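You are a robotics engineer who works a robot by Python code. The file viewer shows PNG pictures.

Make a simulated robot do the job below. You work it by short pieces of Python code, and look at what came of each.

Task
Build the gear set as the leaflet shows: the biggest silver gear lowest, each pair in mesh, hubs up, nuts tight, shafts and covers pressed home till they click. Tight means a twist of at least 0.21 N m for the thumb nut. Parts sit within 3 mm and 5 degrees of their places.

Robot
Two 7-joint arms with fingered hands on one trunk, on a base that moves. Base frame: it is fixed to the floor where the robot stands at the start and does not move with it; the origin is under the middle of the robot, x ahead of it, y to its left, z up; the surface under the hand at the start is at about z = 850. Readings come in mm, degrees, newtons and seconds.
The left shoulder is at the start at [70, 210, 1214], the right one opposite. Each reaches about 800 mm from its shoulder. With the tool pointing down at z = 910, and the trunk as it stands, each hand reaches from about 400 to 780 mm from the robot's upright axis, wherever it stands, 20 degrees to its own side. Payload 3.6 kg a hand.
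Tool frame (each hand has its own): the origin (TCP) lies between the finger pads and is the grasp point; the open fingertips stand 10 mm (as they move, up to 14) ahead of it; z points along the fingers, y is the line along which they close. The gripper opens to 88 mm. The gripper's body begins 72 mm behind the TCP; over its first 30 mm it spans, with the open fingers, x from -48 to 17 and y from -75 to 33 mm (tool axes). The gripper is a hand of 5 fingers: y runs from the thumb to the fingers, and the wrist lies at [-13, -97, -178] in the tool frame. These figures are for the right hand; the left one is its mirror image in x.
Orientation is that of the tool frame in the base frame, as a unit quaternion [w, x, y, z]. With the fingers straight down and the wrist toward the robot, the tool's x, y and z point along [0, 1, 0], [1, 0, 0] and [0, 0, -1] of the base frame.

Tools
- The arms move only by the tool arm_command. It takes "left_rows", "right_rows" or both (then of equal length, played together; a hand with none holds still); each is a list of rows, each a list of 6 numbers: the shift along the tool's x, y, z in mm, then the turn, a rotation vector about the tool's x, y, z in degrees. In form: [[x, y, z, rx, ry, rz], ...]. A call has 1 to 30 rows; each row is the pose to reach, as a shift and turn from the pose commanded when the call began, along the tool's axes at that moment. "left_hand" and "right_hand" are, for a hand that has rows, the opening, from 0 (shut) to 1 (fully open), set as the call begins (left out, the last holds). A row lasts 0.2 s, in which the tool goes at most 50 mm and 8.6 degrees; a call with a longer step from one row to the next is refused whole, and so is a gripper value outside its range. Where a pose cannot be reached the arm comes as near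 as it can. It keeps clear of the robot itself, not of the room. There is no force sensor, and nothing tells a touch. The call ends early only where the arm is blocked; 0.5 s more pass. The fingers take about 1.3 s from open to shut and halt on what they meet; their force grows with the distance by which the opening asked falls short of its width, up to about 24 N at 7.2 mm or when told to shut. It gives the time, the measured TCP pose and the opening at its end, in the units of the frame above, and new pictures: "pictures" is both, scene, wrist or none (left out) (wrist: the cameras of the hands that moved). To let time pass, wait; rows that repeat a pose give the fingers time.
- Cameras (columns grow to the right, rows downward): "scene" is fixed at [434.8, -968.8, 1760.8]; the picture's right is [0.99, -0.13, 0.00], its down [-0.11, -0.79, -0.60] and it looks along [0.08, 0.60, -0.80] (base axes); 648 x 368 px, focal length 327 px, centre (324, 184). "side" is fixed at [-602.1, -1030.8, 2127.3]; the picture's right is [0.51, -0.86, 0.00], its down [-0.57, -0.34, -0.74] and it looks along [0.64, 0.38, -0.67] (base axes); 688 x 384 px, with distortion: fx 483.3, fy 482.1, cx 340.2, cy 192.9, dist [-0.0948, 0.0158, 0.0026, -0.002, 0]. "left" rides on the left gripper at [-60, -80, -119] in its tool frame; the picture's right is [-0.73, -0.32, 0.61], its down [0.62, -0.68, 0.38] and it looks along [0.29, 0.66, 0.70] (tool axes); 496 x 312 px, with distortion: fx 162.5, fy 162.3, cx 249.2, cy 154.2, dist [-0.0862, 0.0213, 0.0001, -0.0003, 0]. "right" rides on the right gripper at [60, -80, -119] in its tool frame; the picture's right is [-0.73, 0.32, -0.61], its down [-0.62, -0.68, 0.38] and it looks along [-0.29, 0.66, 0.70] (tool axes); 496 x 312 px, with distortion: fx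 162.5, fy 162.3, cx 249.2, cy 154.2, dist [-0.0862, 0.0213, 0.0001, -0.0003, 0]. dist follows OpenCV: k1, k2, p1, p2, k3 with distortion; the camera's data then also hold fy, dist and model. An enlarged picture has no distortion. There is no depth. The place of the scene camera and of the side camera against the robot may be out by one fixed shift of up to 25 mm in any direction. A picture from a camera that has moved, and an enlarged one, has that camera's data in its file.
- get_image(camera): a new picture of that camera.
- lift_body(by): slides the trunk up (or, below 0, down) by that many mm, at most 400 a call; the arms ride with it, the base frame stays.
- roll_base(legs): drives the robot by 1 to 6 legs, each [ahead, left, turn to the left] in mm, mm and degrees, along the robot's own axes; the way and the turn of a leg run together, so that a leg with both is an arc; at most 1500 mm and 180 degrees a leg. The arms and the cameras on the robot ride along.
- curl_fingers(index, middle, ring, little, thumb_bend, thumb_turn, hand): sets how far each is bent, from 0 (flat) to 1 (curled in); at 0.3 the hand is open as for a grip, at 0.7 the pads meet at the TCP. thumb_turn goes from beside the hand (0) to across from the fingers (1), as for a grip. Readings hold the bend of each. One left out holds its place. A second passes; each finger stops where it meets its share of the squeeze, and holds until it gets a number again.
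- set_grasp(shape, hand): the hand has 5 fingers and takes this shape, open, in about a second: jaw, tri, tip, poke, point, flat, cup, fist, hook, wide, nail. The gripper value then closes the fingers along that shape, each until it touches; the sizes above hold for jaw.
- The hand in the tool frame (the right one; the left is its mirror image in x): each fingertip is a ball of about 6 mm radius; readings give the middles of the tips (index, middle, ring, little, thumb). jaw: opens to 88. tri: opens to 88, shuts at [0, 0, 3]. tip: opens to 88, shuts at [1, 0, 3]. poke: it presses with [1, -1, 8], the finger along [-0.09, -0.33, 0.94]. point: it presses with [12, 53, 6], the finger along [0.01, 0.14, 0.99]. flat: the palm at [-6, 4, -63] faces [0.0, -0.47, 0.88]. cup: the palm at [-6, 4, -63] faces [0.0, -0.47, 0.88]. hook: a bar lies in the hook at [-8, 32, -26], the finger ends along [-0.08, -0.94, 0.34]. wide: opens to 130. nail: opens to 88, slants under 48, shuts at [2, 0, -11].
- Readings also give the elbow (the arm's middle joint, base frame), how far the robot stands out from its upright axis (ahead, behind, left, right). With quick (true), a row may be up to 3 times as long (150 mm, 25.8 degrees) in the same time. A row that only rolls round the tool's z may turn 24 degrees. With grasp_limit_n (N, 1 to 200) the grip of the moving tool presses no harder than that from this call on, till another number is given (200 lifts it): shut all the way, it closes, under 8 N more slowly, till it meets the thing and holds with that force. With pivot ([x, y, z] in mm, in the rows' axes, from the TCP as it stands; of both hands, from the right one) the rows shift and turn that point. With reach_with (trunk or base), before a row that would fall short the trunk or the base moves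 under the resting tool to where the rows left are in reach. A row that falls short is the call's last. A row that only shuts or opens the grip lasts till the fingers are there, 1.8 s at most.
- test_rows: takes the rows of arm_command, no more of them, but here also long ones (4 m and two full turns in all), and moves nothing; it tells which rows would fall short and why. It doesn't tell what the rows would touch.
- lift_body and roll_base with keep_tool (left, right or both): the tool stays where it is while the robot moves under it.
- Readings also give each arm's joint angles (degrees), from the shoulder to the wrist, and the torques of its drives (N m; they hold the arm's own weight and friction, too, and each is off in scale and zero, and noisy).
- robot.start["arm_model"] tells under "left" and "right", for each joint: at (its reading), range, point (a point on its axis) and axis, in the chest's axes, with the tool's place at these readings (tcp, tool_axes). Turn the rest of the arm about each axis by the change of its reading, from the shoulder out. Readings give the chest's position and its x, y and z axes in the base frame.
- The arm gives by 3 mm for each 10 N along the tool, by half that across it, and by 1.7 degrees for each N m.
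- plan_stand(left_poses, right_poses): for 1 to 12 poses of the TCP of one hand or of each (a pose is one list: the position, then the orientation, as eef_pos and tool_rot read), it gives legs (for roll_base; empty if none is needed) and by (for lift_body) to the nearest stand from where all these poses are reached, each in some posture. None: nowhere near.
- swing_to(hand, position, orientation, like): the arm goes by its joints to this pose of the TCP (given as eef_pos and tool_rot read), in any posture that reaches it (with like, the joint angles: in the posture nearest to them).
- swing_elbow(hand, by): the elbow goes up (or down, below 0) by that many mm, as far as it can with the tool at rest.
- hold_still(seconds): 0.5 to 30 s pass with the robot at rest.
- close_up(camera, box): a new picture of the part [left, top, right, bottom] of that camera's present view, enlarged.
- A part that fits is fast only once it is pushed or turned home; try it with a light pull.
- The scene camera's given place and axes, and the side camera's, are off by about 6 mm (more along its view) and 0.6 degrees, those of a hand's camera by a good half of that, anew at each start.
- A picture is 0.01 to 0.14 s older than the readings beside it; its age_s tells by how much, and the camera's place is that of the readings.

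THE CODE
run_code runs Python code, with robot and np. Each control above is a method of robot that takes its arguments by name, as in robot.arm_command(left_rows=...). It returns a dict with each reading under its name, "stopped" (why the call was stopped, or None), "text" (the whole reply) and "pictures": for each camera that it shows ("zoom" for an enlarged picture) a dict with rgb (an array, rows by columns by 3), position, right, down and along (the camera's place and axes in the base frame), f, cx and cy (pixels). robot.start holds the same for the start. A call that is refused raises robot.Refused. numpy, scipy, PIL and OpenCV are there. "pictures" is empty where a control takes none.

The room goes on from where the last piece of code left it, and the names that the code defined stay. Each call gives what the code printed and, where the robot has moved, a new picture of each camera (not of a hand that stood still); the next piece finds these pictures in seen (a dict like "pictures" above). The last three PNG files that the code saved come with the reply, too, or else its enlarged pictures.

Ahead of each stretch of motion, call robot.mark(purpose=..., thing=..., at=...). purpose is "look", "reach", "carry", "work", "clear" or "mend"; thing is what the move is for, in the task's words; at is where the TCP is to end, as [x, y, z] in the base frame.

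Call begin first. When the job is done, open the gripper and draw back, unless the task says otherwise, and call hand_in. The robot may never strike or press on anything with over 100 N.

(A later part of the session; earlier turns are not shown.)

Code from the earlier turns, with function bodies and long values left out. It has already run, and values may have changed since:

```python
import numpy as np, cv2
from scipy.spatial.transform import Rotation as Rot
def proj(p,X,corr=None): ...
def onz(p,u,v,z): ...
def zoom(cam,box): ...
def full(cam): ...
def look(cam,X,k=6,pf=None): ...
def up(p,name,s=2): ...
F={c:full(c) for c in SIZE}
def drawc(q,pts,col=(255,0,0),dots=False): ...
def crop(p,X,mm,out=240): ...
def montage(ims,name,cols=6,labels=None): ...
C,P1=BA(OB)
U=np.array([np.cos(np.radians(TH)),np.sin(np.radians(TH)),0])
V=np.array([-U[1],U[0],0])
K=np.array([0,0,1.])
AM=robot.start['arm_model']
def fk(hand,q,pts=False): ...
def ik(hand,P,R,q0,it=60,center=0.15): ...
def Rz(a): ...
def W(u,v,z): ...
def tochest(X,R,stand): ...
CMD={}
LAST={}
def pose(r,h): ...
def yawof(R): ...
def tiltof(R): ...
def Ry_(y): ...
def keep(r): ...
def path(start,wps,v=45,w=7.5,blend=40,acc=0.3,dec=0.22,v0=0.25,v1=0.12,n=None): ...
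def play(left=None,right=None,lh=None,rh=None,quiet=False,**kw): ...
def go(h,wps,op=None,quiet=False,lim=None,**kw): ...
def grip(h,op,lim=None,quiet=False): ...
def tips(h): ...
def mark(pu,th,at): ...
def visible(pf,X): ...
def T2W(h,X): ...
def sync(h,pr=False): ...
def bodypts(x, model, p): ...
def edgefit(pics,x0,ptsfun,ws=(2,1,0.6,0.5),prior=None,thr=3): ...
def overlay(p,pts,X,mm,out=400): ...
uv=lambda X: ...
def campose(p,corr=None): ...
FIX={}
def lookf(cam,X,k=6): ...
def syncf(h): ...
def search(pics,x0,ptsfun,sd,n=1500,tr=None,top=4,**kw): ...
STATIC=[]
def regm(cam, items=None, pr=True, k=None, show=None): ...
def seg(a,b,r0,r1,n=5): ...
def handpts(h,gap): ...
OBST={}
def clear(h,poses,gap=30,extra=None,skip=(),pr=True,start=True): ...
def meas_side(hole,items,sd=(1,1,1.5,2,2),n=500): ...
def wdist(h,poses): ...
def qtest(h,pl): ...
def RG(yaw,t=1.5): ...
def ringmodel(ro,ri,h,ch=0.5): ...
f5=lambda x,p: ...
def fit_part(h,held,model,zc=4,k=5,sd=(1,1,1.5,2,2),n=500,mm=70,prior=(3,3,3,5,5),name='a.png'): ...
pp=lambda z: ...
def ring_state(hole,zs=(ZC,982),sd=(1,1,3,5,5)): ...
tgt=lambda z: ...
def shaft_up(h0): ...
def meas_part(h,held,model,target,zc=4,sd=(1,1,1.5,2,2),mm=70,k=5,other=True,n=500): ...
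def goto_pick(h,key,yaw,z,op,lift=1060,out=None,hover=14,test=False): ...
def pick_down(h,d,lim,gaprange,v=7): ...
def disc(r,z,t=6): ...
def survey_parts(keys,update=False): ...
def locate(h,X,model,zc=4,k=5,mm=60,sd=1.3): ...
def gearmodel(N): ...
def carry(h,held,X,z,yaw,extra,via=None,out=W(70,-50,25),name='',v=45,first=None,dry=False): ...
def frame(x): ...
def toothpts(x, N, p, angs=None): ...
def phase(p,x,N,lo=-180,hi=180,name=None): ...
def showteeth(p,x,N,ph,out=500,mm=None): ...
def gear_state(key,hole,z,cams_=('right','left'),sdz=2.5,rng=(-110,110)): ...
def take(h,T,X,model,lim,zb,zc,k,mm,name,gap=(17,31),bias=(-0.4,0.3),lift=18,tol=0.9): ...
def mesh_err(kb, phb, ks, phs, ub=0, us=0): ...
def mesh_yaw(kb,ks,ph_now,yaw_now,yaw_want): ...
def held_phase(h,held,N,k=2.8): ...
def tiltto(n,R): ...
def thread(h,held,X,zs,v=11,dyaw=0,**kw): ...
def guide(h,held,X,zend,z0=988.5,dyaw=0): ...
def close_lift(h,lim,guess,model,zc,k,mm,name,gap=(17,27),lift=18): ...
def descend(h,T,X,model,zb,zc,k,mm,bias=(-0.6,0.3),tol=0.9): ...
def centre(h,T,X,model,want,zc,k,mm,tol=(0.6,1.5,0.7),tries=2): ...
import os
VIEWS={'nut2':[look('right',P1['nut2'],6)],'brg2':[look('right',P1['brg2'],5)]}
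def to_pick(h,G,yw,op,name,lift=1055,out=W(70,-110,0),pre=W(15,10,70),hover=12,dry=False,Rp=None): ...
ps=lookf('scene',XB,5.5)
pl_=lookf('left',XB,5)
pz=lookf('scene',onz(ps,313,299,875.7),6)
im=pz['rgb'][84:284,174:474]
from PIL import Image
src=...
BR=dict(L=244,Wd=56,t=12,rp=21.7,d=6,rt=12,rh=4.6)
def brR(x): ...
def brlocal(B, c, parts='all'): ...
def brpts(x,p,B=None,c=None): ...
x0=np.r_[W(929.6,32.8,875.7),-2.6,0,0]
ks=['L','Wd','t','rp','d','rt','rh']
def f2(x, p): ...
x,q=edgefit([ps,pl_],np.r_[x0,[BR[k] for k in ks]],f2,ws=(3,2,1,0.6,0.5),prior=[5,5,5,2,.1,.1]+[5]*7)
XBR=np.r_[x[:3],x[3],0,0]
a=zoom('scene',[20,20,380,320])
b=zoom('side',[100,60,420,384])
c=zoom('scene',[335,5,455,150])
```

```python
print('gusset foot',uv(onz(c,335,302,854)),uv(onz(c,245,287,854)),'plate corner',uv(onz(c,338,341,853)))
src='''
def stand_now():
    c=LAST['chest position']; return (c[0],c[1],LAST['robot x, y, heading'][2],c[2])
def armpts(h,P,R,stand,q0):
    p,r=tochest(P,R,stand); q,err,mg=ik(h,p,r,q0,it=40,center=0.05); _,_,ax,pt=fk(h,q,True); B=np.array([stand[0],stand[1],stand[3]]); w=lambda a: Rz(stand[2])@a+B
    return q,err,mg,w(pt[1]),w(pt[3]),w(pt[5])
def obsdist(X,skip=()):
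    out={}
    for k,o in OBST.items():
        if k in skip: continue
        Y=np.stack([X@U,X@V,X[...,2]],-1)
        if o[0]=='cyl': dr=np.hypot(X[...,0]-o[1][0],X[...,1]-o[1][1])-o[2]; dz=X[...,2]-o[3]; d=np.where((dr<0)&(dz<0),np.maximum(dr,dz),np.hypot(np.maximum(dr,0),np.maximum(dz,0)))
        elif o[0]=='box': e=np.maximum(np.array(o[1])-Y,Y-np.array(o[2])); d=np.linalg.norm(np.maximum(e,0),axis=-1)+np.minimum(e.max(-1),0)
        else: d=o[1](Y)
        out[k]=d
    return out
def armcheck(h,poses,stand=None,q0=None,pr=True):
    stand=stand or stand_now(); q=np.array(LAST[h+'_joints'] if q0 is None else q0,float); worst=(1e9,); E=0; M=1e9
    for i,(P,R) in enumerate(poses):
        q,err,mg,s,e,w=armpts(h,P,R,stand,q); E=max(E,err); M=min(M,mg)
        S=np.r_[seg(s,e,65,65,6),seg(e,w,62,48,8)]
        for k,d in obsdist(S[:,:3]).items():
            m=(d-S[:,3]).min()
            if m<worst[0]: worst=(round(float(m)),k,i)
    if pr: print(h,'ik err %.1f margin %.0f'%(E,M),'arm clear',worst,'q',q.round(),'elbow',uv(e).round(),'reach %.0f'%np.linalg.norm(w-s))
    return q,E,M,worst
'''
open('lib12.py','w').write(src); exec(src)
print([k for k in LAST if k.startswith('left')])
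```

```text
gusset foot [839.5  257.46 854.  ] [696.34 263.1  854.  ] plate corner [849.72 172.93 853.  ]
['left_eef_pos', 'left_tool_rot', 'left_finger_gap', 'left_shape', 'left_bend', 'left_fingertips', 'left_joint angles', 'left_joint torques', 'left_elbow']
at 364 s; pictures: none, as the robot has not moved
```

```python
exec(open('lib12.py').read().replace("_joints","_joint angles"))
open('lib12.py','w').write(src.replace("_joints","_joint angles"))
OBST['g4s']=('cyl',P1['holeO'],40,978)
S0=stand_now(); DU=160
sync('left'); sync('right')
RB=RG(XBR[3]); print(RB.round(3), tiltof(RB))
GB=np.r_[XBR[:2],871.0]
P,R=CMD['left']; pre=GB-W(DU,0,0)+[0,0,125]
wl=[(W(520,230,1065),Ry_(-35)),(W(680,70,1068),RB),(pre,RB)]
pll=path(CMD['left'],wl,blend=[50,50]); clear('left',pll,72); ql=armcheck('left',pll)[0]
P,R=CMD['right']; wr=[(np.r_[P[:2],1050],R),(W(560,-130,1055),RG(58)),(W(560,-240,1010),RG(62))]
plr=path(CMD['right'],wr,blend=[15,50]); clear('right',plr,45); qr=armcheck('right',plr)[0]
print(len(pll),len(plr),wdist('left',pll),wdist('right',plr))
n=max(len(pll),len(plr)); print('hand distance',[int(np.linalg.norm(pll[min(i,len(pll)-1)][0]-plr[min(i,len(plr)-1)][0])) for i in range(n)])
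SA=(S0[0]+DU*U[0],S0[1]+DU*U[1],S0[2],S0[3])
dn=[(GB+[0,0,z],RB) for z in(125,90,60,30,0)]; armcheck('left',dn,SA,ql); clear('left',dn,72,start=False)
armcheck('right',[(plr[-1][0]+W(DU,0,0),plr[-1][1])],SA,qr)
PLB=(P1['holeI']+P1['holeO'])/2
armcheck('left',[(np.r_[PLB[:2],z],RG(0)) for z in(1050,1030,1000)],S0,ql)
```

```text
[[ 0.38  0.93  0.02]
 [ 0.93 -0.38 -0.01]
 [ 0.    0.03 -1.  ]] [ 1.5  -0.07]
clear: [('postIstud', (65.3, 6, [0, -43, 2])), ('leaf', (78.2, 10, [38, 22, -42])), ('postI', (82.5, 6, [0, -43, 2])), ('shI', (101.6, 7, [0, -43, 2])), ('g4b', (103.8, 7, [0, -43, 2]))]
left ik err 0.0 margin 22 arm clear (116, 'postIstud', 13) q [ 81.  14. -91.  71.  57. -54.  45.] elbow [ 423.  204. 1204.] reach 521
clear: [('g4s', (5.9, 0, [0, -30, 2])), ('g4b', (8.2, 0, [7, 30, 3])), ('shO', (13.0, 0, [0, -30, 2])), ('shI', (18.2, 0, [8, 40, -25])), ('postOstud', (23.7, 3, [0, -30, 2]))]
right ik err 4.7 margin 0 arm clear (117, 'postOstud', 0) q [ 68.  87. -84. 144.  62. -45.  22.] elbow [ 434. -610. 1236.] reach 241
14 10 (374, 520) (237, 300)
hand distance [316, 301, 297, 307, 318, 332, 339, 341, 338, 335, 336, 340, 343, 344]
left ik err 0.0 margin 26 arm clear (34, 'leaf', 4) q [ 65.   9. -85.  57.  44. -45.  40.] elbow [ 572.  169. 1120.] reach 554
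clear: [('table', (10.2, 3, [0, -43, 2])), ('wall', (33.4, 0, [9, 49, -25])), ('leaf', (67.5, 3, [13, -97, -178])), ('g4b', (228.9, 3, [13, -97, -178])), ('g4s', (231.5, 3, [13, -97, -178]))]
right ik err 0.3 margin 0 arm clear (260, 'holder', 0) q [ 65.  87. -82. 144.  62. -45.  22.] elbow [ 594. -610. 1235.] reach 241
left ik err 0.0 margin 5 arm clear (140, 'shI', 2) q [ 101.   34. -118.  137.   39.  -69.   99.] elbow [ 355.  291. 1287.] reach 275
at 364 s; pictures: none, as the robot has not moved
```

```python
P,R=CMD['left']
wl=[(W(520,230,1065),Ry_(-35)),(W(670,75,1068),RB),(W(755,55,1020),RB)]
pll=path(CMD['left'],wl,blend=[50,50]); o=clear('left',pll,72); ql=armcheck('left',pll)[0]
P,R=CMD['right']; wr=[(np.r_[P[:2],1050],R),(W(585,-120,1055),RG(58)),(W(600,-235,1000),RG(62))]
plr=path(CMD['right'],wr,blend=[15,50]); clear('right',plr,45); print(wdist('right',plr))
assert min(v[0] for v in o.values())>30
mark('reach','red bridge',GB)
play(left=pll,right=plr,lh=0.82)
```

```text
clear: [('postIstud', (63.4, 6, [0, -43, 2])), ('leaf', (67.5, 10, [38, 22, -42])), ('postI', (81.1, 6, [0, -43, 2])), ('shI', (99.8, 7, [0, -43, 2])), ('g4b', (102.4, 7, [0, -43, 2]))]
left ik err 0.0 margin 22 arm clear (137, 'postIstud', 12) q [ 85.  20. -93.  77.  60. -55.  46.] elbow [ 410.  231. 1223.] reach 503
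clear: [('g4s', (5.6, 0, [0, -30, 2])), ('g4b', (8.0, 0, [7, 30, 3])), ('shO', (13.0, 0, [0, -30, 2])), ('shI', (18.1, 0, [8, 40, -25])), ('postOstud', (24.7, 3, [0, -30, 2]))]
(272, 300)
left t 368.2 uvz [ 754.56   54.79 1020.  ] yaw -2.63 tilt [1.6  0.24] | meas-cmd [-0.44 -0.21  0.  ] [ 0.31 -0.11 -0.09] gap 71.7 q [ 101   17 -116   79   72  -42   54] 
right t 368.2 uvz [ 599.86 -235.25 1000.2 ] yaw 62.20 tilt [0.82 1.78] | meas-cmd [-0.14 -0.25  0.2 ] [ 0.45 -0.12  0.21] gap 39.5 q [  95   82 -112  136   66  -40   20]
at 368 s; pictures: scene, right, left, side
```

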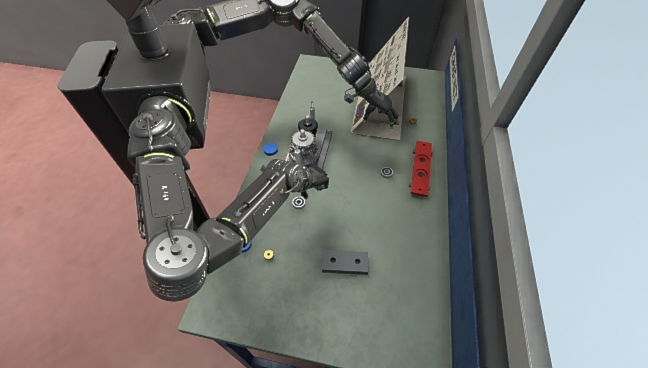

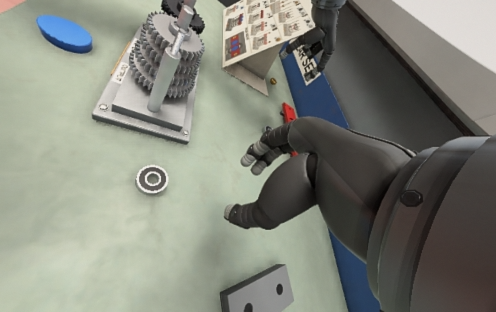

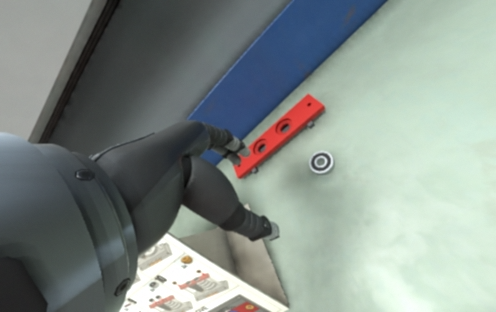

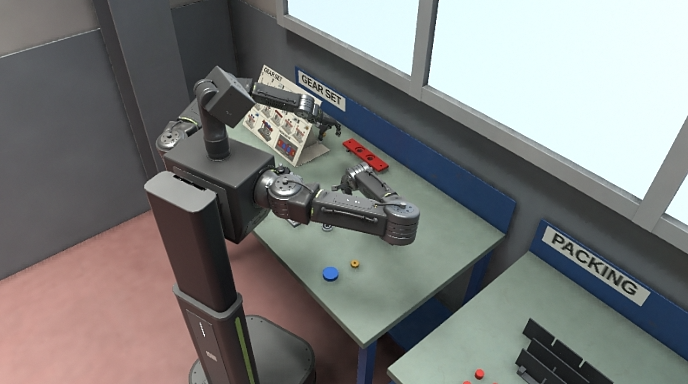

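```python
def roll(du,dv,turn=0,**kw):
    hd=LAST['robot x, y, heading'][2]; d=Rz(-hd)@W(du,dv,0)
    r=keep(robot.roll_base(legs=[[float(d[0]),float(d[1]),float(turn)]],**kw)); print(r['stopped'],LAST['robot x, y, heading'],uv(np.r_[LAST['robot x, y, heading'][:2],0]),LAST['chest position'])
    for h in('left','right'): sync(h); print(h,uv(CMD[h][0]),yawof(CMD[h][1]))
    return r
mark('reach','red bridge',GB)
r=roll(160,-50)
p=look('left',XBR[:3],2.0)
x,q=search([p],XBR,brpts,[1.5,1.5,1,.3,.1,.1],n=200,prior=[4,4,2,1,.3,.3]); print(uv(x[:3]),x[3:],q)
up(overlay(p,brpts(x,p)[0],x[:3],280,600),'a.png',1)
```

```text
None [235.1, -307.8, -0.1] [ 324.32 -211.73    0.  ] [235.9, -310.2, 1246.7]
left [ 919.07    5.22 1018.8 ] -2.5881683939438425
right [ 764.15 -283.09  997.26] 62.06603632433583
[929.58  32.12 873.54] [-2.47 -0.09  0.  ] (287, 523)
at 370 s; pictures: scene, right, left, side, a.png
```

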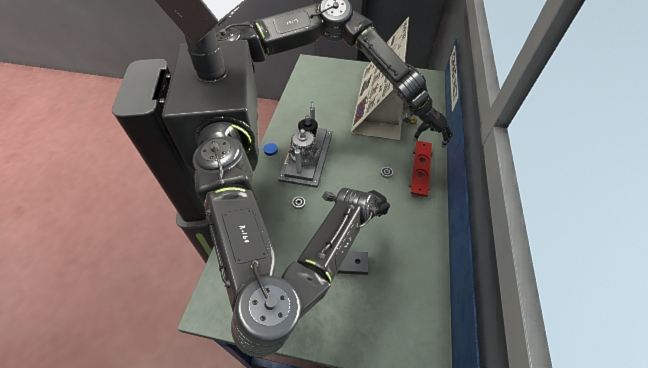

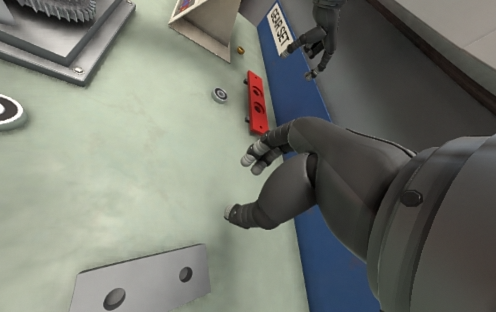

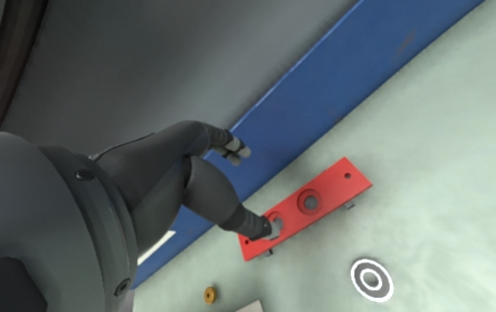

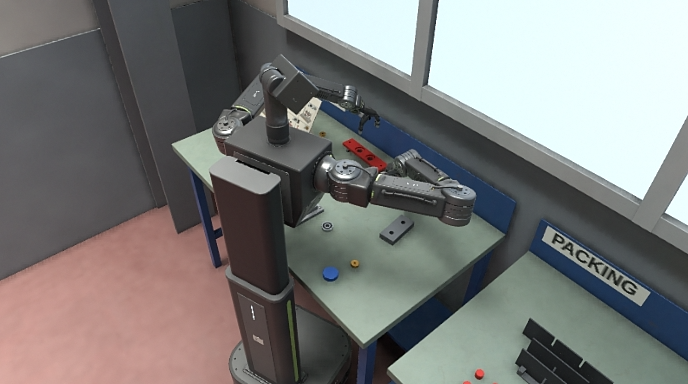

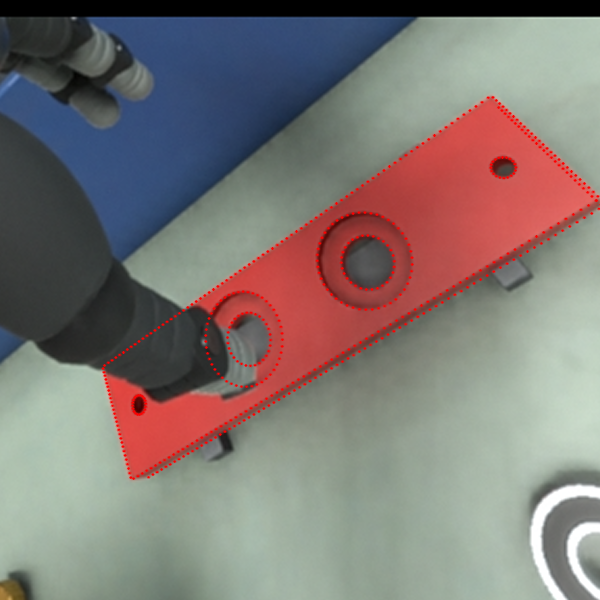

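```python
VIEWS['nut2'].append(look('left',P1['nut2'],6)); VIEWS['brg2'].append(look('left',P1['brg2'],4))
print(tips('left'))
GB=np.r_[XBR[:2],871.3]
pl=path(CMD['left'],[(GB+[0,0,60],RB),(GB,RB)],v=35,blend=30,dec=0.18,v1=0.08); clear('left',pl,72); armcheck('left',pl)
play(left=pl); sync('left',1)
def br_meas(h,xg,others=(),sd=(1.5,1.5,1,.4,.3,.3),k=1.5,show=True,prior=(4,4,4,2,2,2)):
    pics=[lookf(h,xg[:3],k)]+[lookf(c,X,kk) for c,X,kk in others]
    x,q=search(pics,xg,brpts,sd,n=300,prior=prior); print('bridge',uv(x[:3]),x[3:],q)
    P,R=pose(LAST,h); H=(R.T@(x[:3]-P),R.T@brR(x)); print(' in tool',H[0],np.degrees(Rot.from_matrix(H[1]@np.array([[0,1,0],[1,0,0],[0,0,-1.]])).as_rotvec()))
    if show: montage([drawc(dict(p,rgb=p['rgb'].copy()),brpts(x,p)[0],(0,255,0),dots=0.5) for p in pics],'a.png')
    return x,H
x,H=br_meas('left',XBR); print(tips('left')[[0,1,4]].tolist(),uv(np.array(LAST['left_elbow'])))
```

```text
[[ -6.8  42.4   3.2]
 [  7.9  41.4   3.8]
 [ 20.8  -6.7 -44.8]
 [ 29.3  -7.4 -52.7]
 [  0.  -43.3   1.8]]
clear: [('table', (10.5, 8, [0, -43, 2])), ('wall', (33.4, 5, [9, 49, -25])), ('leaf', (67.5, 8, [13, -97, -178])), ('g4b', (228.9, 8, [13, -97, -178])), ('g4s', (231.5, 8, [13, -97, -178]))]
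left ik err 0.0 margin 31 arm clear (41, 'postIstud', 8) q [ 63.  15. -81.  59.  46. -44.  33.] elbow [ 561.  147. 1114.] reach 549
left t 372.3 uvz [928.87  33.42 874.  ] yaw -2.53 tilt [1.51 0.31] | meas-cmd [-0.99  0.98  2.7 ] [ 0.37 -0.01  0.01] gap 71.7 q [  81   13 -116   60   63  -30   50] 
  read-cam [-0.45 -0.77  1.05] [ 0.18 -0.05  0.15]
bridge [930.16  32.57 874.29] [-2.57 -0.07  0.33] (292, 523)
 in tool [-1.58  0.95 -1.32] [ 1.84 -0.27 -0.11]
[[-6.8, 42.4, 3.2], [7.9, 41.4, 3.8], [0.0, -43.3, 1.8]] [ 584.55  149.7  1186.6 ]
at 372 s; pictures: scene, left, side, a.png
```

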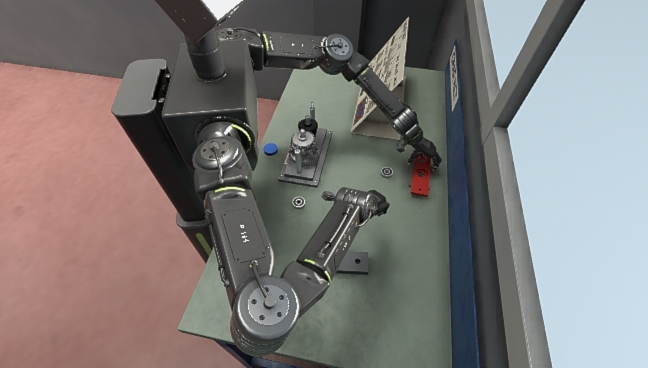

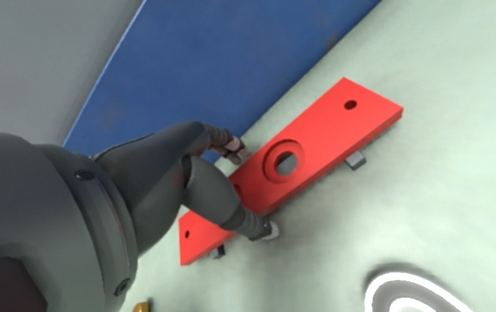

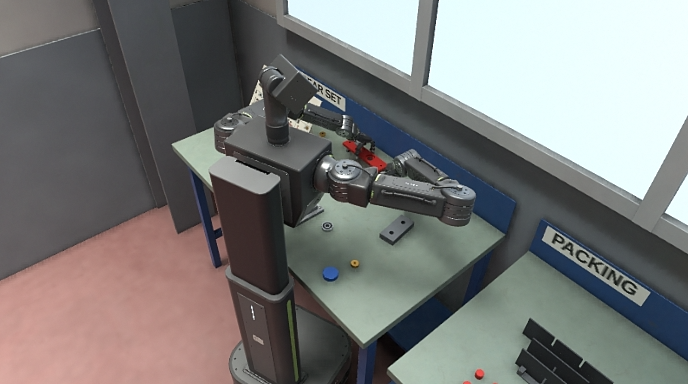

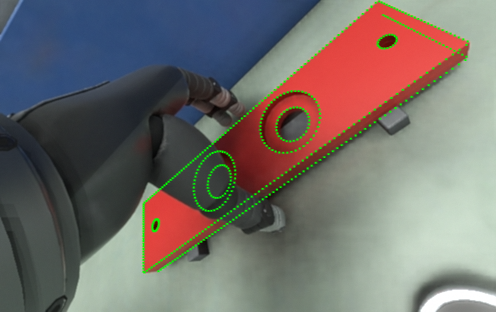

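```python
d=H[0]-np.array([0.3,-0.4,-4.6]); G=T2W('left',d); R=CMD['left'][1]
play(left=[((CMD['left'][0]+G)/2,R),(G,R)],quiet=True)
grip('left',0,lim=21,quiet=True); print(LAST['left_finger_gap'],tips('left')[[0,1,4]].tolist()); assert 48<LAST['left_finger_gap']<60
P,R=CMD['left']; mark('carry','red bridge',P+[0,0,20])
play(left=[(P+[0,0,z],R) for z in(0,0.7,3,8,14,18,20)]); sync('left',1)
xg=XBR.copy(); xg[2]+=19
x,HB=br_meas('left',xg,sd=(1.5,1.5,2,.7,1,1)); print(tips('left')[[0,1,4]].tolist(),LAST['left_joint torques'])
```

```text
49.7 [[-6.3, 31.6, 2.9], [6.3, 30.7, 2.8], [-0.2, -32.5, 1.8]]
left t 376.4 uvz [931.14  32.1  890.7 ] yaw -2.53 tilt [1.51 0.31] | meas-cmd [ 0.48 -0.16  1.  ] [0.19 0.01 0.15] gap 44.9 q [  83   14 -115   62   64  -32   50] 
  read-cam [ 0.83 -0.39  0.58] [ 0.14 -0.08 -0.01]
bridge [929.52  33.47 894.3 ] [-2.86  0.07  0.03] (303, 523)
 in tool [ 0.96 -0.73 -4.2 ] [ 1.51 -0.14  0.35]
[[-7.8, 30.8, 2.6], [7.8, 31.1, 3.1], [-0.2, -32.5, 1.8]] [18.51, 1.63, 4.21, -1.76, -0.32, 0.53, 0.04]
at 376 s; pictures: scene, left, side, a.png
```

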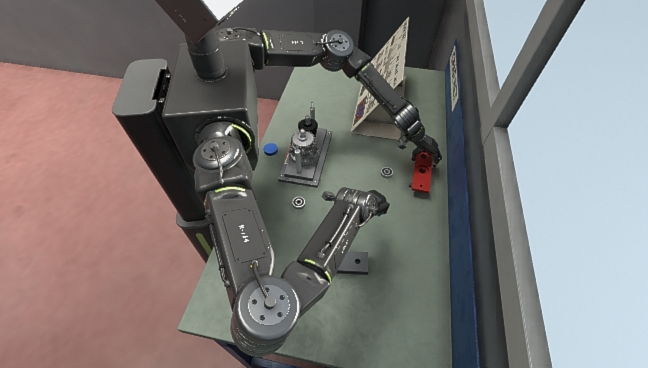

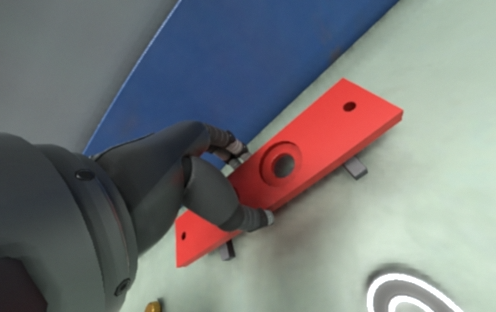

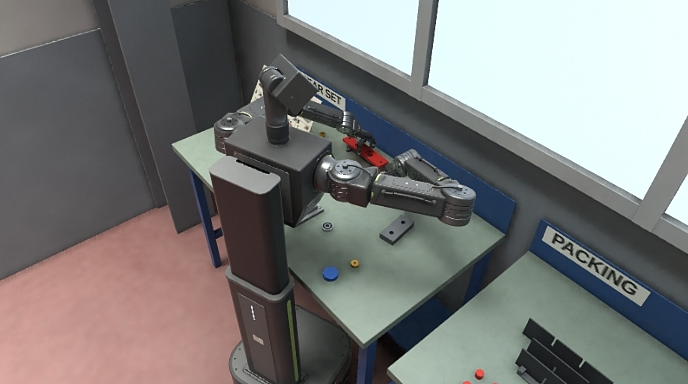

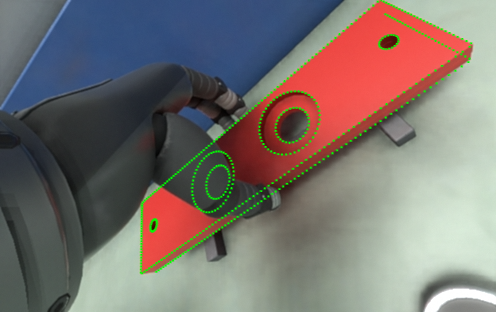

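```python
BEX=np.concatenate([seg([-116,y,2],[116,y,2],6,6,25) for y in(-22,0,22)])
dpo=P1['postI']-P1['postO']; YB=np.degrees(np.arctan2(-dpo@U,dpo@V)); CB=(P1['postI']+P1['postO'])/2; print(YB,uv(CB),np.linalg.norm(dpo[:2]))
def br_pose(H,X,yaw=None):
    R=brR(np.r_[0,0,0,YB if yaw is None else yaw,0,0])@H[1].T; return np.asarray(X)-R@H[0],R
back=uv(np.r_[np.array(S0[:2])-stand_now()[:2],0]); print(back)
c=br_pose(HB,np.r_[CB[:2],1058]-W(back[0],back[1],0))
pl=path(CMD['left'],[(W(915,10,975),RB),(c[0]+W(90,0,0),c[1]),c],v=32,blend=[40,50],acc=0.22,v0=0.15,dec=0.2,v1=0.1)
o=clear('left',pl,56,BEX,skip=('table',)); armcheck('left',pl); print(len(pl))
assert min(v[0] for v in o.values())>20
mark('carry','red bridge onto the posts',np.r_[CB[:2],999])
play(left=pl); print(tips('left')[[0,1,4]].tolist())
sync('left'); P,R=pose(LAST,'left')
def br_guess(h,H):
    P,R=pose(LAST,h); Rb=R@H[1]; a=Rb[:,0]; yw=np.degrees(np.arctan2(a@V,a@U)); n=Rb[:,2]
    return np.r_[P+R@H[0],yw,np.degrees(-n@V),np.degrees(n@U)]
x,HB=br_meas('left',br_guess('left',HB),sd=(1,1,1,.7,1,1))
```

```text
-0.052420539281651225 [ 518.36   15.4  1018.77] 209.9622654112772
[-164.27   51.12    0.  ]
clear: [('wall', (38.7, 0, [9, 44, -25])), ('leaf', (60.5, 7, 'held')), ('g4s', (110.9, 15, [0, -35, 2])), ('shO', (121.1, 15, [0, -35, 2])), ('g3s', (123.0, 15, [0, -35, 2]))]
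left ik err 0.0 margin 6 arm clear (44, 'leaf', 0) q [ 113.   34. -116.  138.   51.  -67.   97.] elbow [ 506.  235. 1339.] reach 267
16
left t 380.0 uvz [ 684.54  -36.61 1054.  ] yaw 0.11 tilt [1.56 0.02] | meas-cmd [1.06 0.06 0.18] [-0.12 -0.05 -0.19] gap 44.5 q [ 107   37 -111  139   51  -71   94] 
[[-6.8, 30.3, 4.2], [6.8, 31.2, 4.2], [-0.2, -32.2, 3.1]]
bridge [ 682.98  -36.37 1057.47] [ 0.07 -1.33 -0.23] (263, 523)
 in tool [ 0.87 -1.08 -2.99] [ 1.3  -1.27  0.05]
at 380 s; pictures: scene, left, side, a.png
```

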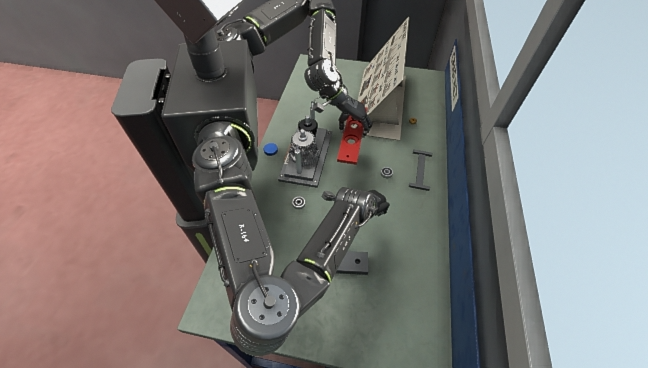

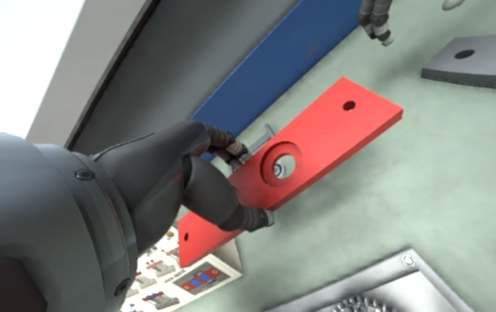

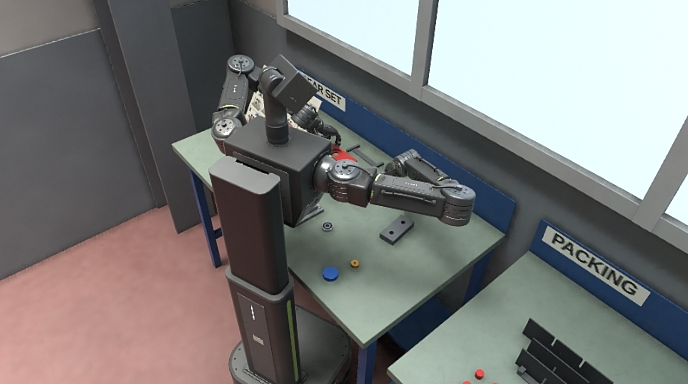

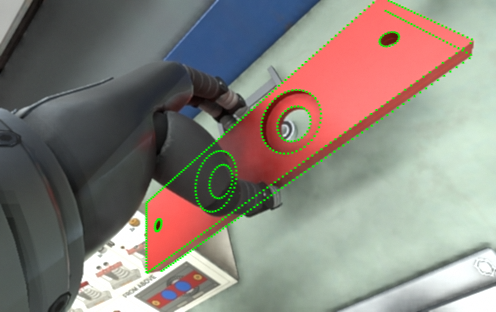

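```python
r=roll(back[0],back[1])
print(tips('left')[[0,1,4]].tolist())
regm('left',show='b.png'); syncf('left'); regm('right'); regm('scene',k=6)
xg=br_guess('left',HB)
x,HB=br_meas('left',xg,others=[('scene',xg[:3],4.5),('right',xg[:3]+W(0,-70,0),3)],sd=(1,1,1,.5,1,1))
```

```text
None [91.6, -207.4, -0.2] [ 155.55 -164.96    0.  ] [97.2, -204.9, 1244.6]
left [ 520.32   15.28 1052.87] 0.1946672578245483
right [ 601.21 -230.11  998.99] 62.20970089748698
[[-6.8, 30.3, 4.2], [6.8, 31.2, 4.2], [-0.2, -32.2, 3.1]]
  regm left [-0.1  -0.52 -0.16 -0.01 -0.21 -0.13] (147, 620)
  regm right [-0.27  0.09  0.87 -0.01 -0.14  0.  ] (229, 310)
  regm scene [-1.38 -0.31  5.83  0.03  0.05 -0.06] (145, 620)
bridge [ 519.35   16.6  1056.77] [ 0.13 -1.56 -0.21] (439, 1569)
 in tool [ 1.25 -1.29 -3.26] [ 1.39 -1.55  0.22]
at 382 s; pictures: scene, right, left, side, b.png, a.png
```

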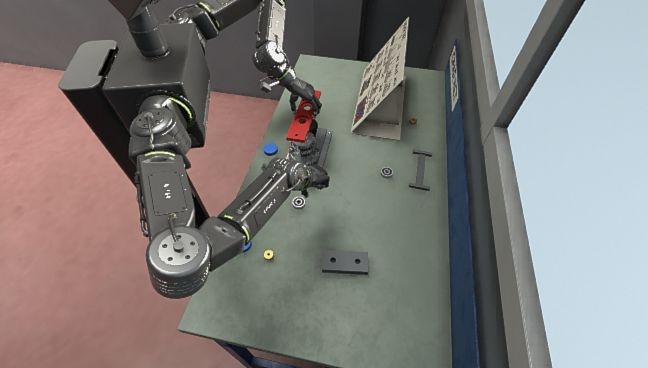

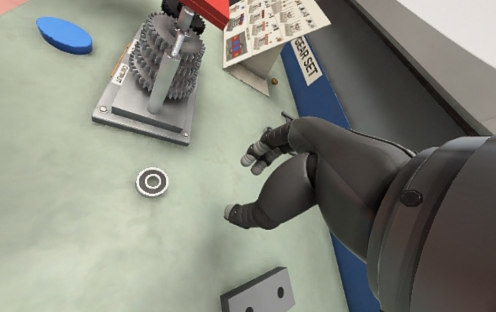

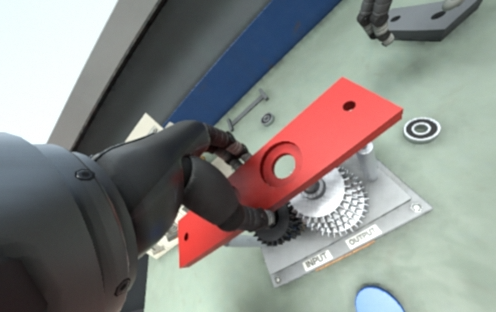

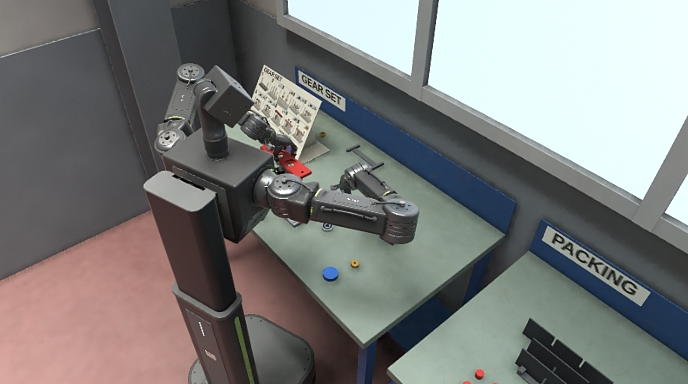

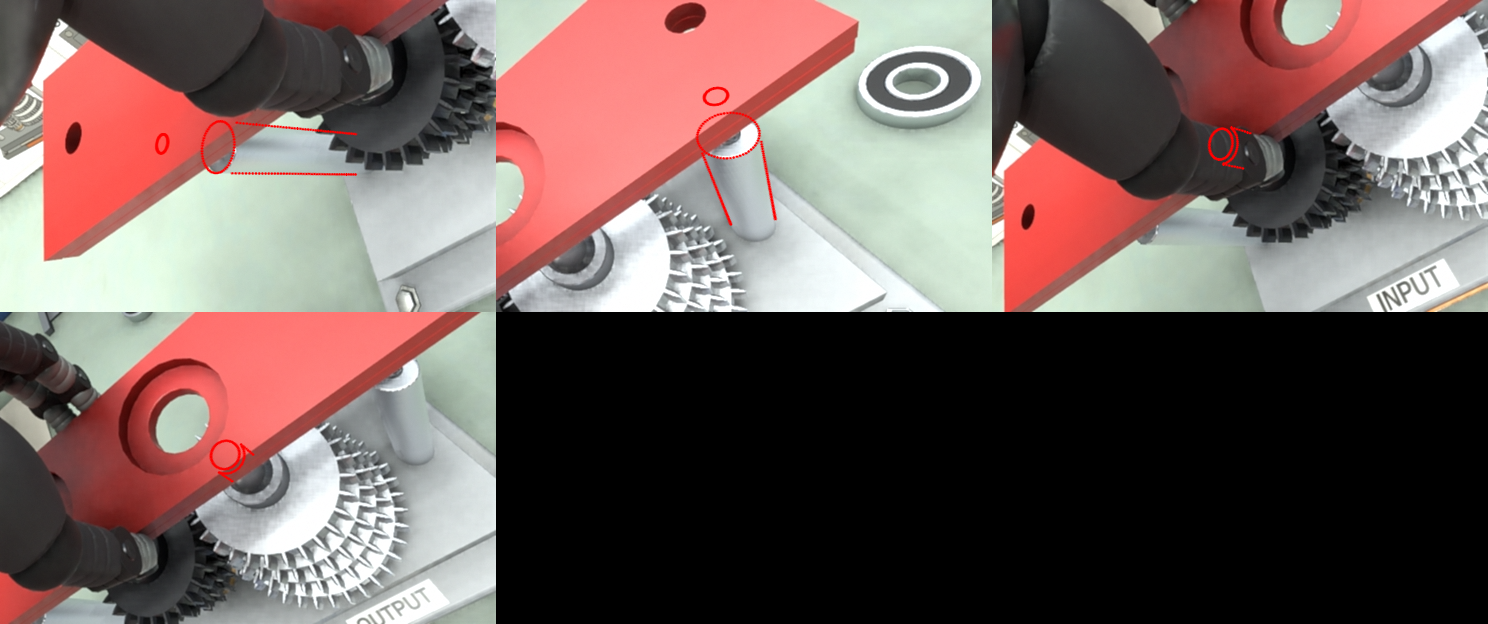

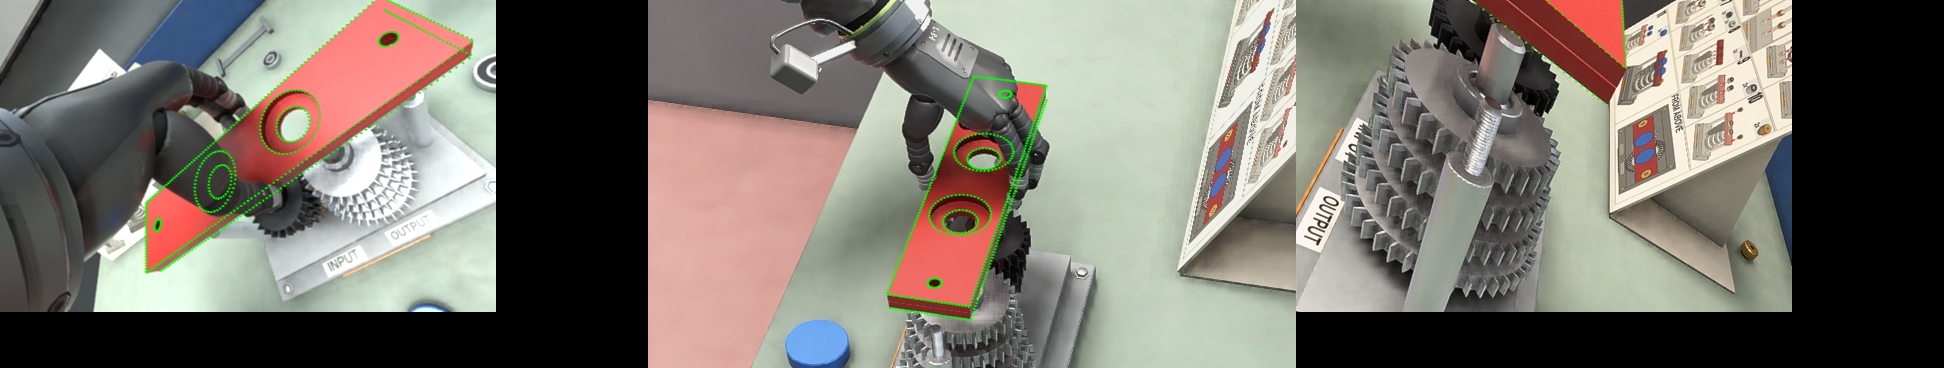

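```python
src='''
def occl_box(P,o,x,half=(28.5,122.5),zr=(-12.3,0.3)):
    R=brR(x); a=(P-x[:3])@R; b=(o-x[:3])@R; d=b-a; lo=np.array([-half[0],-half[1],zr[0]]); hi=np.array([half[0],half[1],zr[1]])
    t1=(lo-a)/d; t2=(hi-a)/d; tn=np.minimum(t1,t2).max(1); tf=np.maximum(t1,t2).min(1); return (tn<tf)&(tf>0)&(tn<1)
def occl_hands(P,o,cam):
    m=np.zeros(len(P),bool)
    for h in('left','right'):
        S=handpts(h,max(LAST[h+'_finger_gap'],5)+2); Pp,R=pose(LAST,h); C=S[:,:3]@R.T+Pp; r=S[:,3]+2.5
        k=np.linalg.norm(C-o,axis=1)>r+25; C,r=C[k],r[k]
        d=o-P; L=np.linalg.norm(d,axis=1); d=d/L[:,None]; w=C[None]-P[:,None]; t=np.clip((w*d[:,None]).sum(-1),0,L[:,None]); m|=(np.linalg.norm(w-t[...,None]*d[:,None],axis=-1)<r).any(1)
    return m
def camcorr(P,p,c):
    o,R=campose(p); Rr=Rot.from_rotvec(np.radians(c[3:])).as_matrix(); return o+(((P-o)@R-c[:3])@Rr)@R.T
def inpic(p,P):
    q=proj(p,P); H_,W_=p['rgb'].shape[:2]; ok=(q[:,0]>4)&(q[:,1]>4)&(q[:,0]<W_-4)&(q[:,1]<H_-4)
    qi=np.clip(q.astype(int),0,[W_-1,H_-1]); return ok&(p['rgb'][qi[:,1],qi[:,0]].sum(1)>0)
def joint(x0,ptsfun,views,statics,occ=None,prior=(4,4,4,2,2,2),ws=(2.5,1.5,1,0.6,0.5),show='a.png',cols=3):
    # views: (cam, X, k, 'b' or 's'); moving body and cameras are fitted together
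    cams_=sorted({v[0] for v in views}); n=len(x0); pics=[]; PF={c:full(c) for c in cams_}
    for cam,X,k,kind in views:
        if not visible(PF[cam],X): print('not seen',cam,uv(X)); continue
        p=look(cam,X,k,PF[cam]); p['ci']=n+6*cams_.index(cam); o,_=campose(p)
        SP=[bodypts(np.r_[X_,0,0],m,p)[:2] for X_,m,_ in statics]; sp=np.concatenate([a for a,b in SP]); st=np.concatenate([b for a,b in SP])
        m=inpic(p,sp)&~occl_hands(sp,o,cam)&('s' in kind)
        if occ: m&=~occ(sp,o,x0)
        p['sp']=sp[m]; p['st']=st[m]; bp=ptsfun(x0,p)[0]; p['bm']=inpic(p,bp)&~occl_hands(bp,o,cam)&('b' in kind)
        if m.sum()+p['bm'].sum()>3: pics.append(p)
    def fun(x,p):
        bp,bt=ptsfun(x[:n],p)[:2]; return camcorr(np.r_[p['sp'],bp[p['bm']]],p,x[p['ci']:p['ci']+6]),np.r_[p['st'],bt[p['bm']]]
    x,q=edgefit(pics,np.r_[x0,np.zeros(6*len(cams_))],fun,ws=ws,prior=list(prior)+[.6,.6,.6,.06,.06,.06]*len(cams_))
    for i,c in enumerate(cams_): FIX[c]=(x[n+6*i:n+6*i+6],tuple(PF[c]['position'])); print('  ',c,FIX[c][0])
    if show: montage([drawc(dict(p,rgb=p['rgb'].copy()),fun(x,p)[0],(0,255,0),dots=0.5) for p in pics],show,cols)
    return x[:n],q
def br_joint(xg,views,statics=None,h='left',**kw):
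    x,q=joint(xg,brpts,views,statics or STATIC,occ=occl_box,**kw); R=brR(x)
    print('bridge',uv(x[:3]),x[3:],q)
    for k,s in(('postI',1),('postO',-1)): e=x[:3]+R@[0,s*105,-12]; print('  ',k,'hole off',uv(e-P1[k])[:2],'underside z %.1f'%e[2])
    if h is None: return x
    P,Rt=syncf(h); H=(Rt.T@(x[:3]-P),Rt.T@R); print('  in tool',H[0],np.degrees(Rot.from_matrix(H[1]@np.array([[0,1,0],[1,0,0],[0,0,-1.]])).as_rotvec())); return x,H
'''
open('lib13.py','w').write(src); exec(src)
c=br_pose(HB,np.r_[CB[:2],1034.3]); go('left',[c],v=9,w=1,v0=0.3,dec=0.3,v1=0.25); sync('left',1); print(tips('left')[[0,1,4]].tolist())
xg=br_guess('left',HB)
pO=np.r_[P1['postO'][:2],0]; pI=np.r_[P1['postI'][:2],0]
BV=lambda z: [('left',pO+[0,0,z-25],3,'bs'),('left',np.r_[CB[:2],z]+W(0,-25,0),3,'bs'),('left',pI+[0,0,z-30],3,'bs'),('right',pO+[0,0,1000],4,'bs'),('scene',pO+W(0,30,1000),6,'bs')]
x,HB=br_joint(xg,BV(1034))
```

```text
left t 383.6 uvz [ 516.94   14.92 1032.6 ] yaw 0.10 tilt [1.03 1.66] | meas-cmd [-2.79  0.68  1.56] [ 0.1   0.36 -0.05] gap 44.5 q [ 108   34 -116  138   47  -70   97] 
  read-cam [-3.23 -1.59  0.66] [ 0.25  0.08 -0.03]
[[-6.8, 30.3, 4.2], [6.8, 31.2, 4.2], [-0.2, -32.2, 3.1]]
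   left [ 0.68 -0.91 -2.21 -0.17  0.    0.23]
   right [ 0.5   1.17  0.17 -0.19  0.01 -0.  ]
   scene [ 0.36 -0.08 -5.36 -0.05 -0.   -0.01]
bridge [ 517.71   15.86 1036.34] [0.08 0.64 0.21] (779, 1041)
   postI hole off [-0.93  0.61] underside z 1025.5
   postO hole off [-0.44  0.59] underside z 1023.2
  in tool [ 0.82 -0.99 -3.03] [ 1.21 -1.02  0.02]
at 384 s; pictures: scene, left, side, a.png
```

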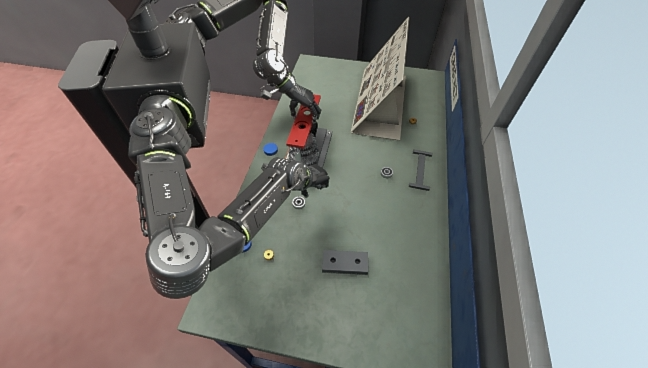

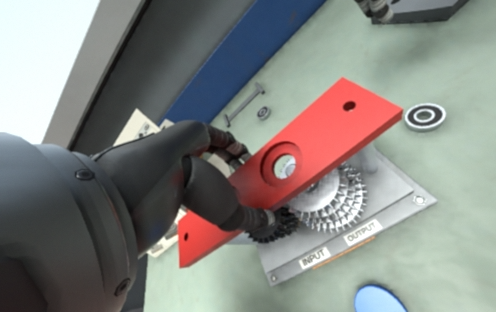

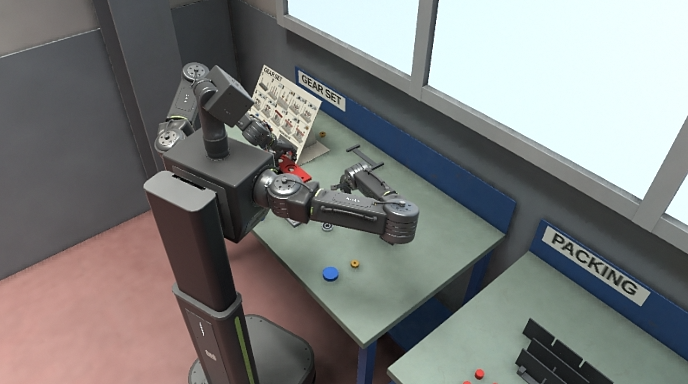

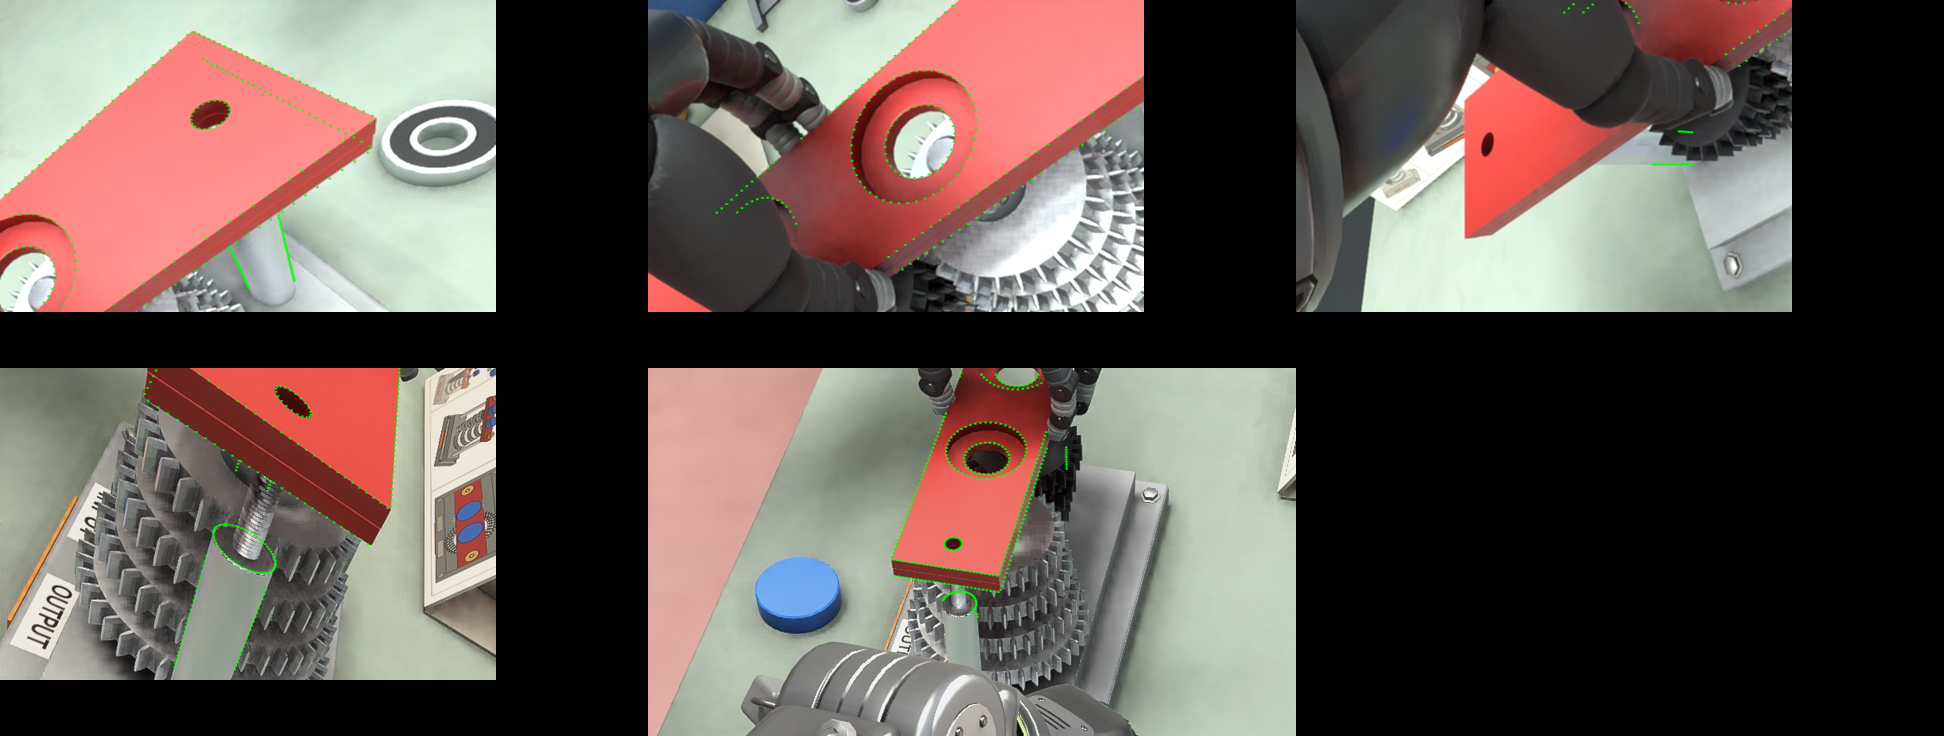

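```python
play(left=[br_pose(HB,np.r_[CB[:2],z+12]) for z in(1023,1021.5,1020,1018.5,1017,1015.5)]); sync('left',1); print(tips('left')[[0,1,4]].tolist(),LAST['left_joint torques'])
xg=br_guess('left',HB)
x,HB2=br_joint(xg,BV(1027),show=None)
montage([drawc(p,brpts(x,p)[0],(0,255,0),dots=0.4) for p in[lookf('left',pO+[0,0,1025],5),lookf('left',pI+[0,0,1025],5),lookf('right',pO+[0,0,1010],6),lookf('scene',pO+W(0,30,1010),6)]],'a.png',2)
```

```text
left t 385.1 uvz [ 519.91   13.11 1023.7 ] yaw -0.31 tilt [1.3  1.04] | meas-cmd [ 0.51 -1.51 -0.78] [ 0.03 -0.08 -0.27] gap 44.5 q [ 106   34 -117  138   45  -69   97] 
  read-cam [-0.79 -0.53  0.01] [ 0.13 -0.   -0.06]
[[-6.8, 30.3, 4.2], [6.8, 31.2, 4.2], [-0.2, -32.2, 3.1]] [11.36, 0.8, 4.04, -1.02, -0.94, -0.17, 0.1]
   left [ 0.12  0.48 -0.53 -0.05  0.01  0.14]
   right [ 0.44  0.75  0.38 -0.22 -0.01 -0.02]
   scene [ 0.16  0.   -5.53 -0.08  0.01 -0.01]
bridge [ 519.01   14.49 1026.54] [-0.38  1.64 -0.09] (799, 1051)
   postI hole off [ 1.26 -0.59] underside z 1017.6
   postO hole off [ 0.08 -0.54] underside z 1011.5
  in tool [ 0.71 -0.82 -2.76] [1.18 0.61 0.08]
at 385 s; pictures: scene, left, side, a.png
```

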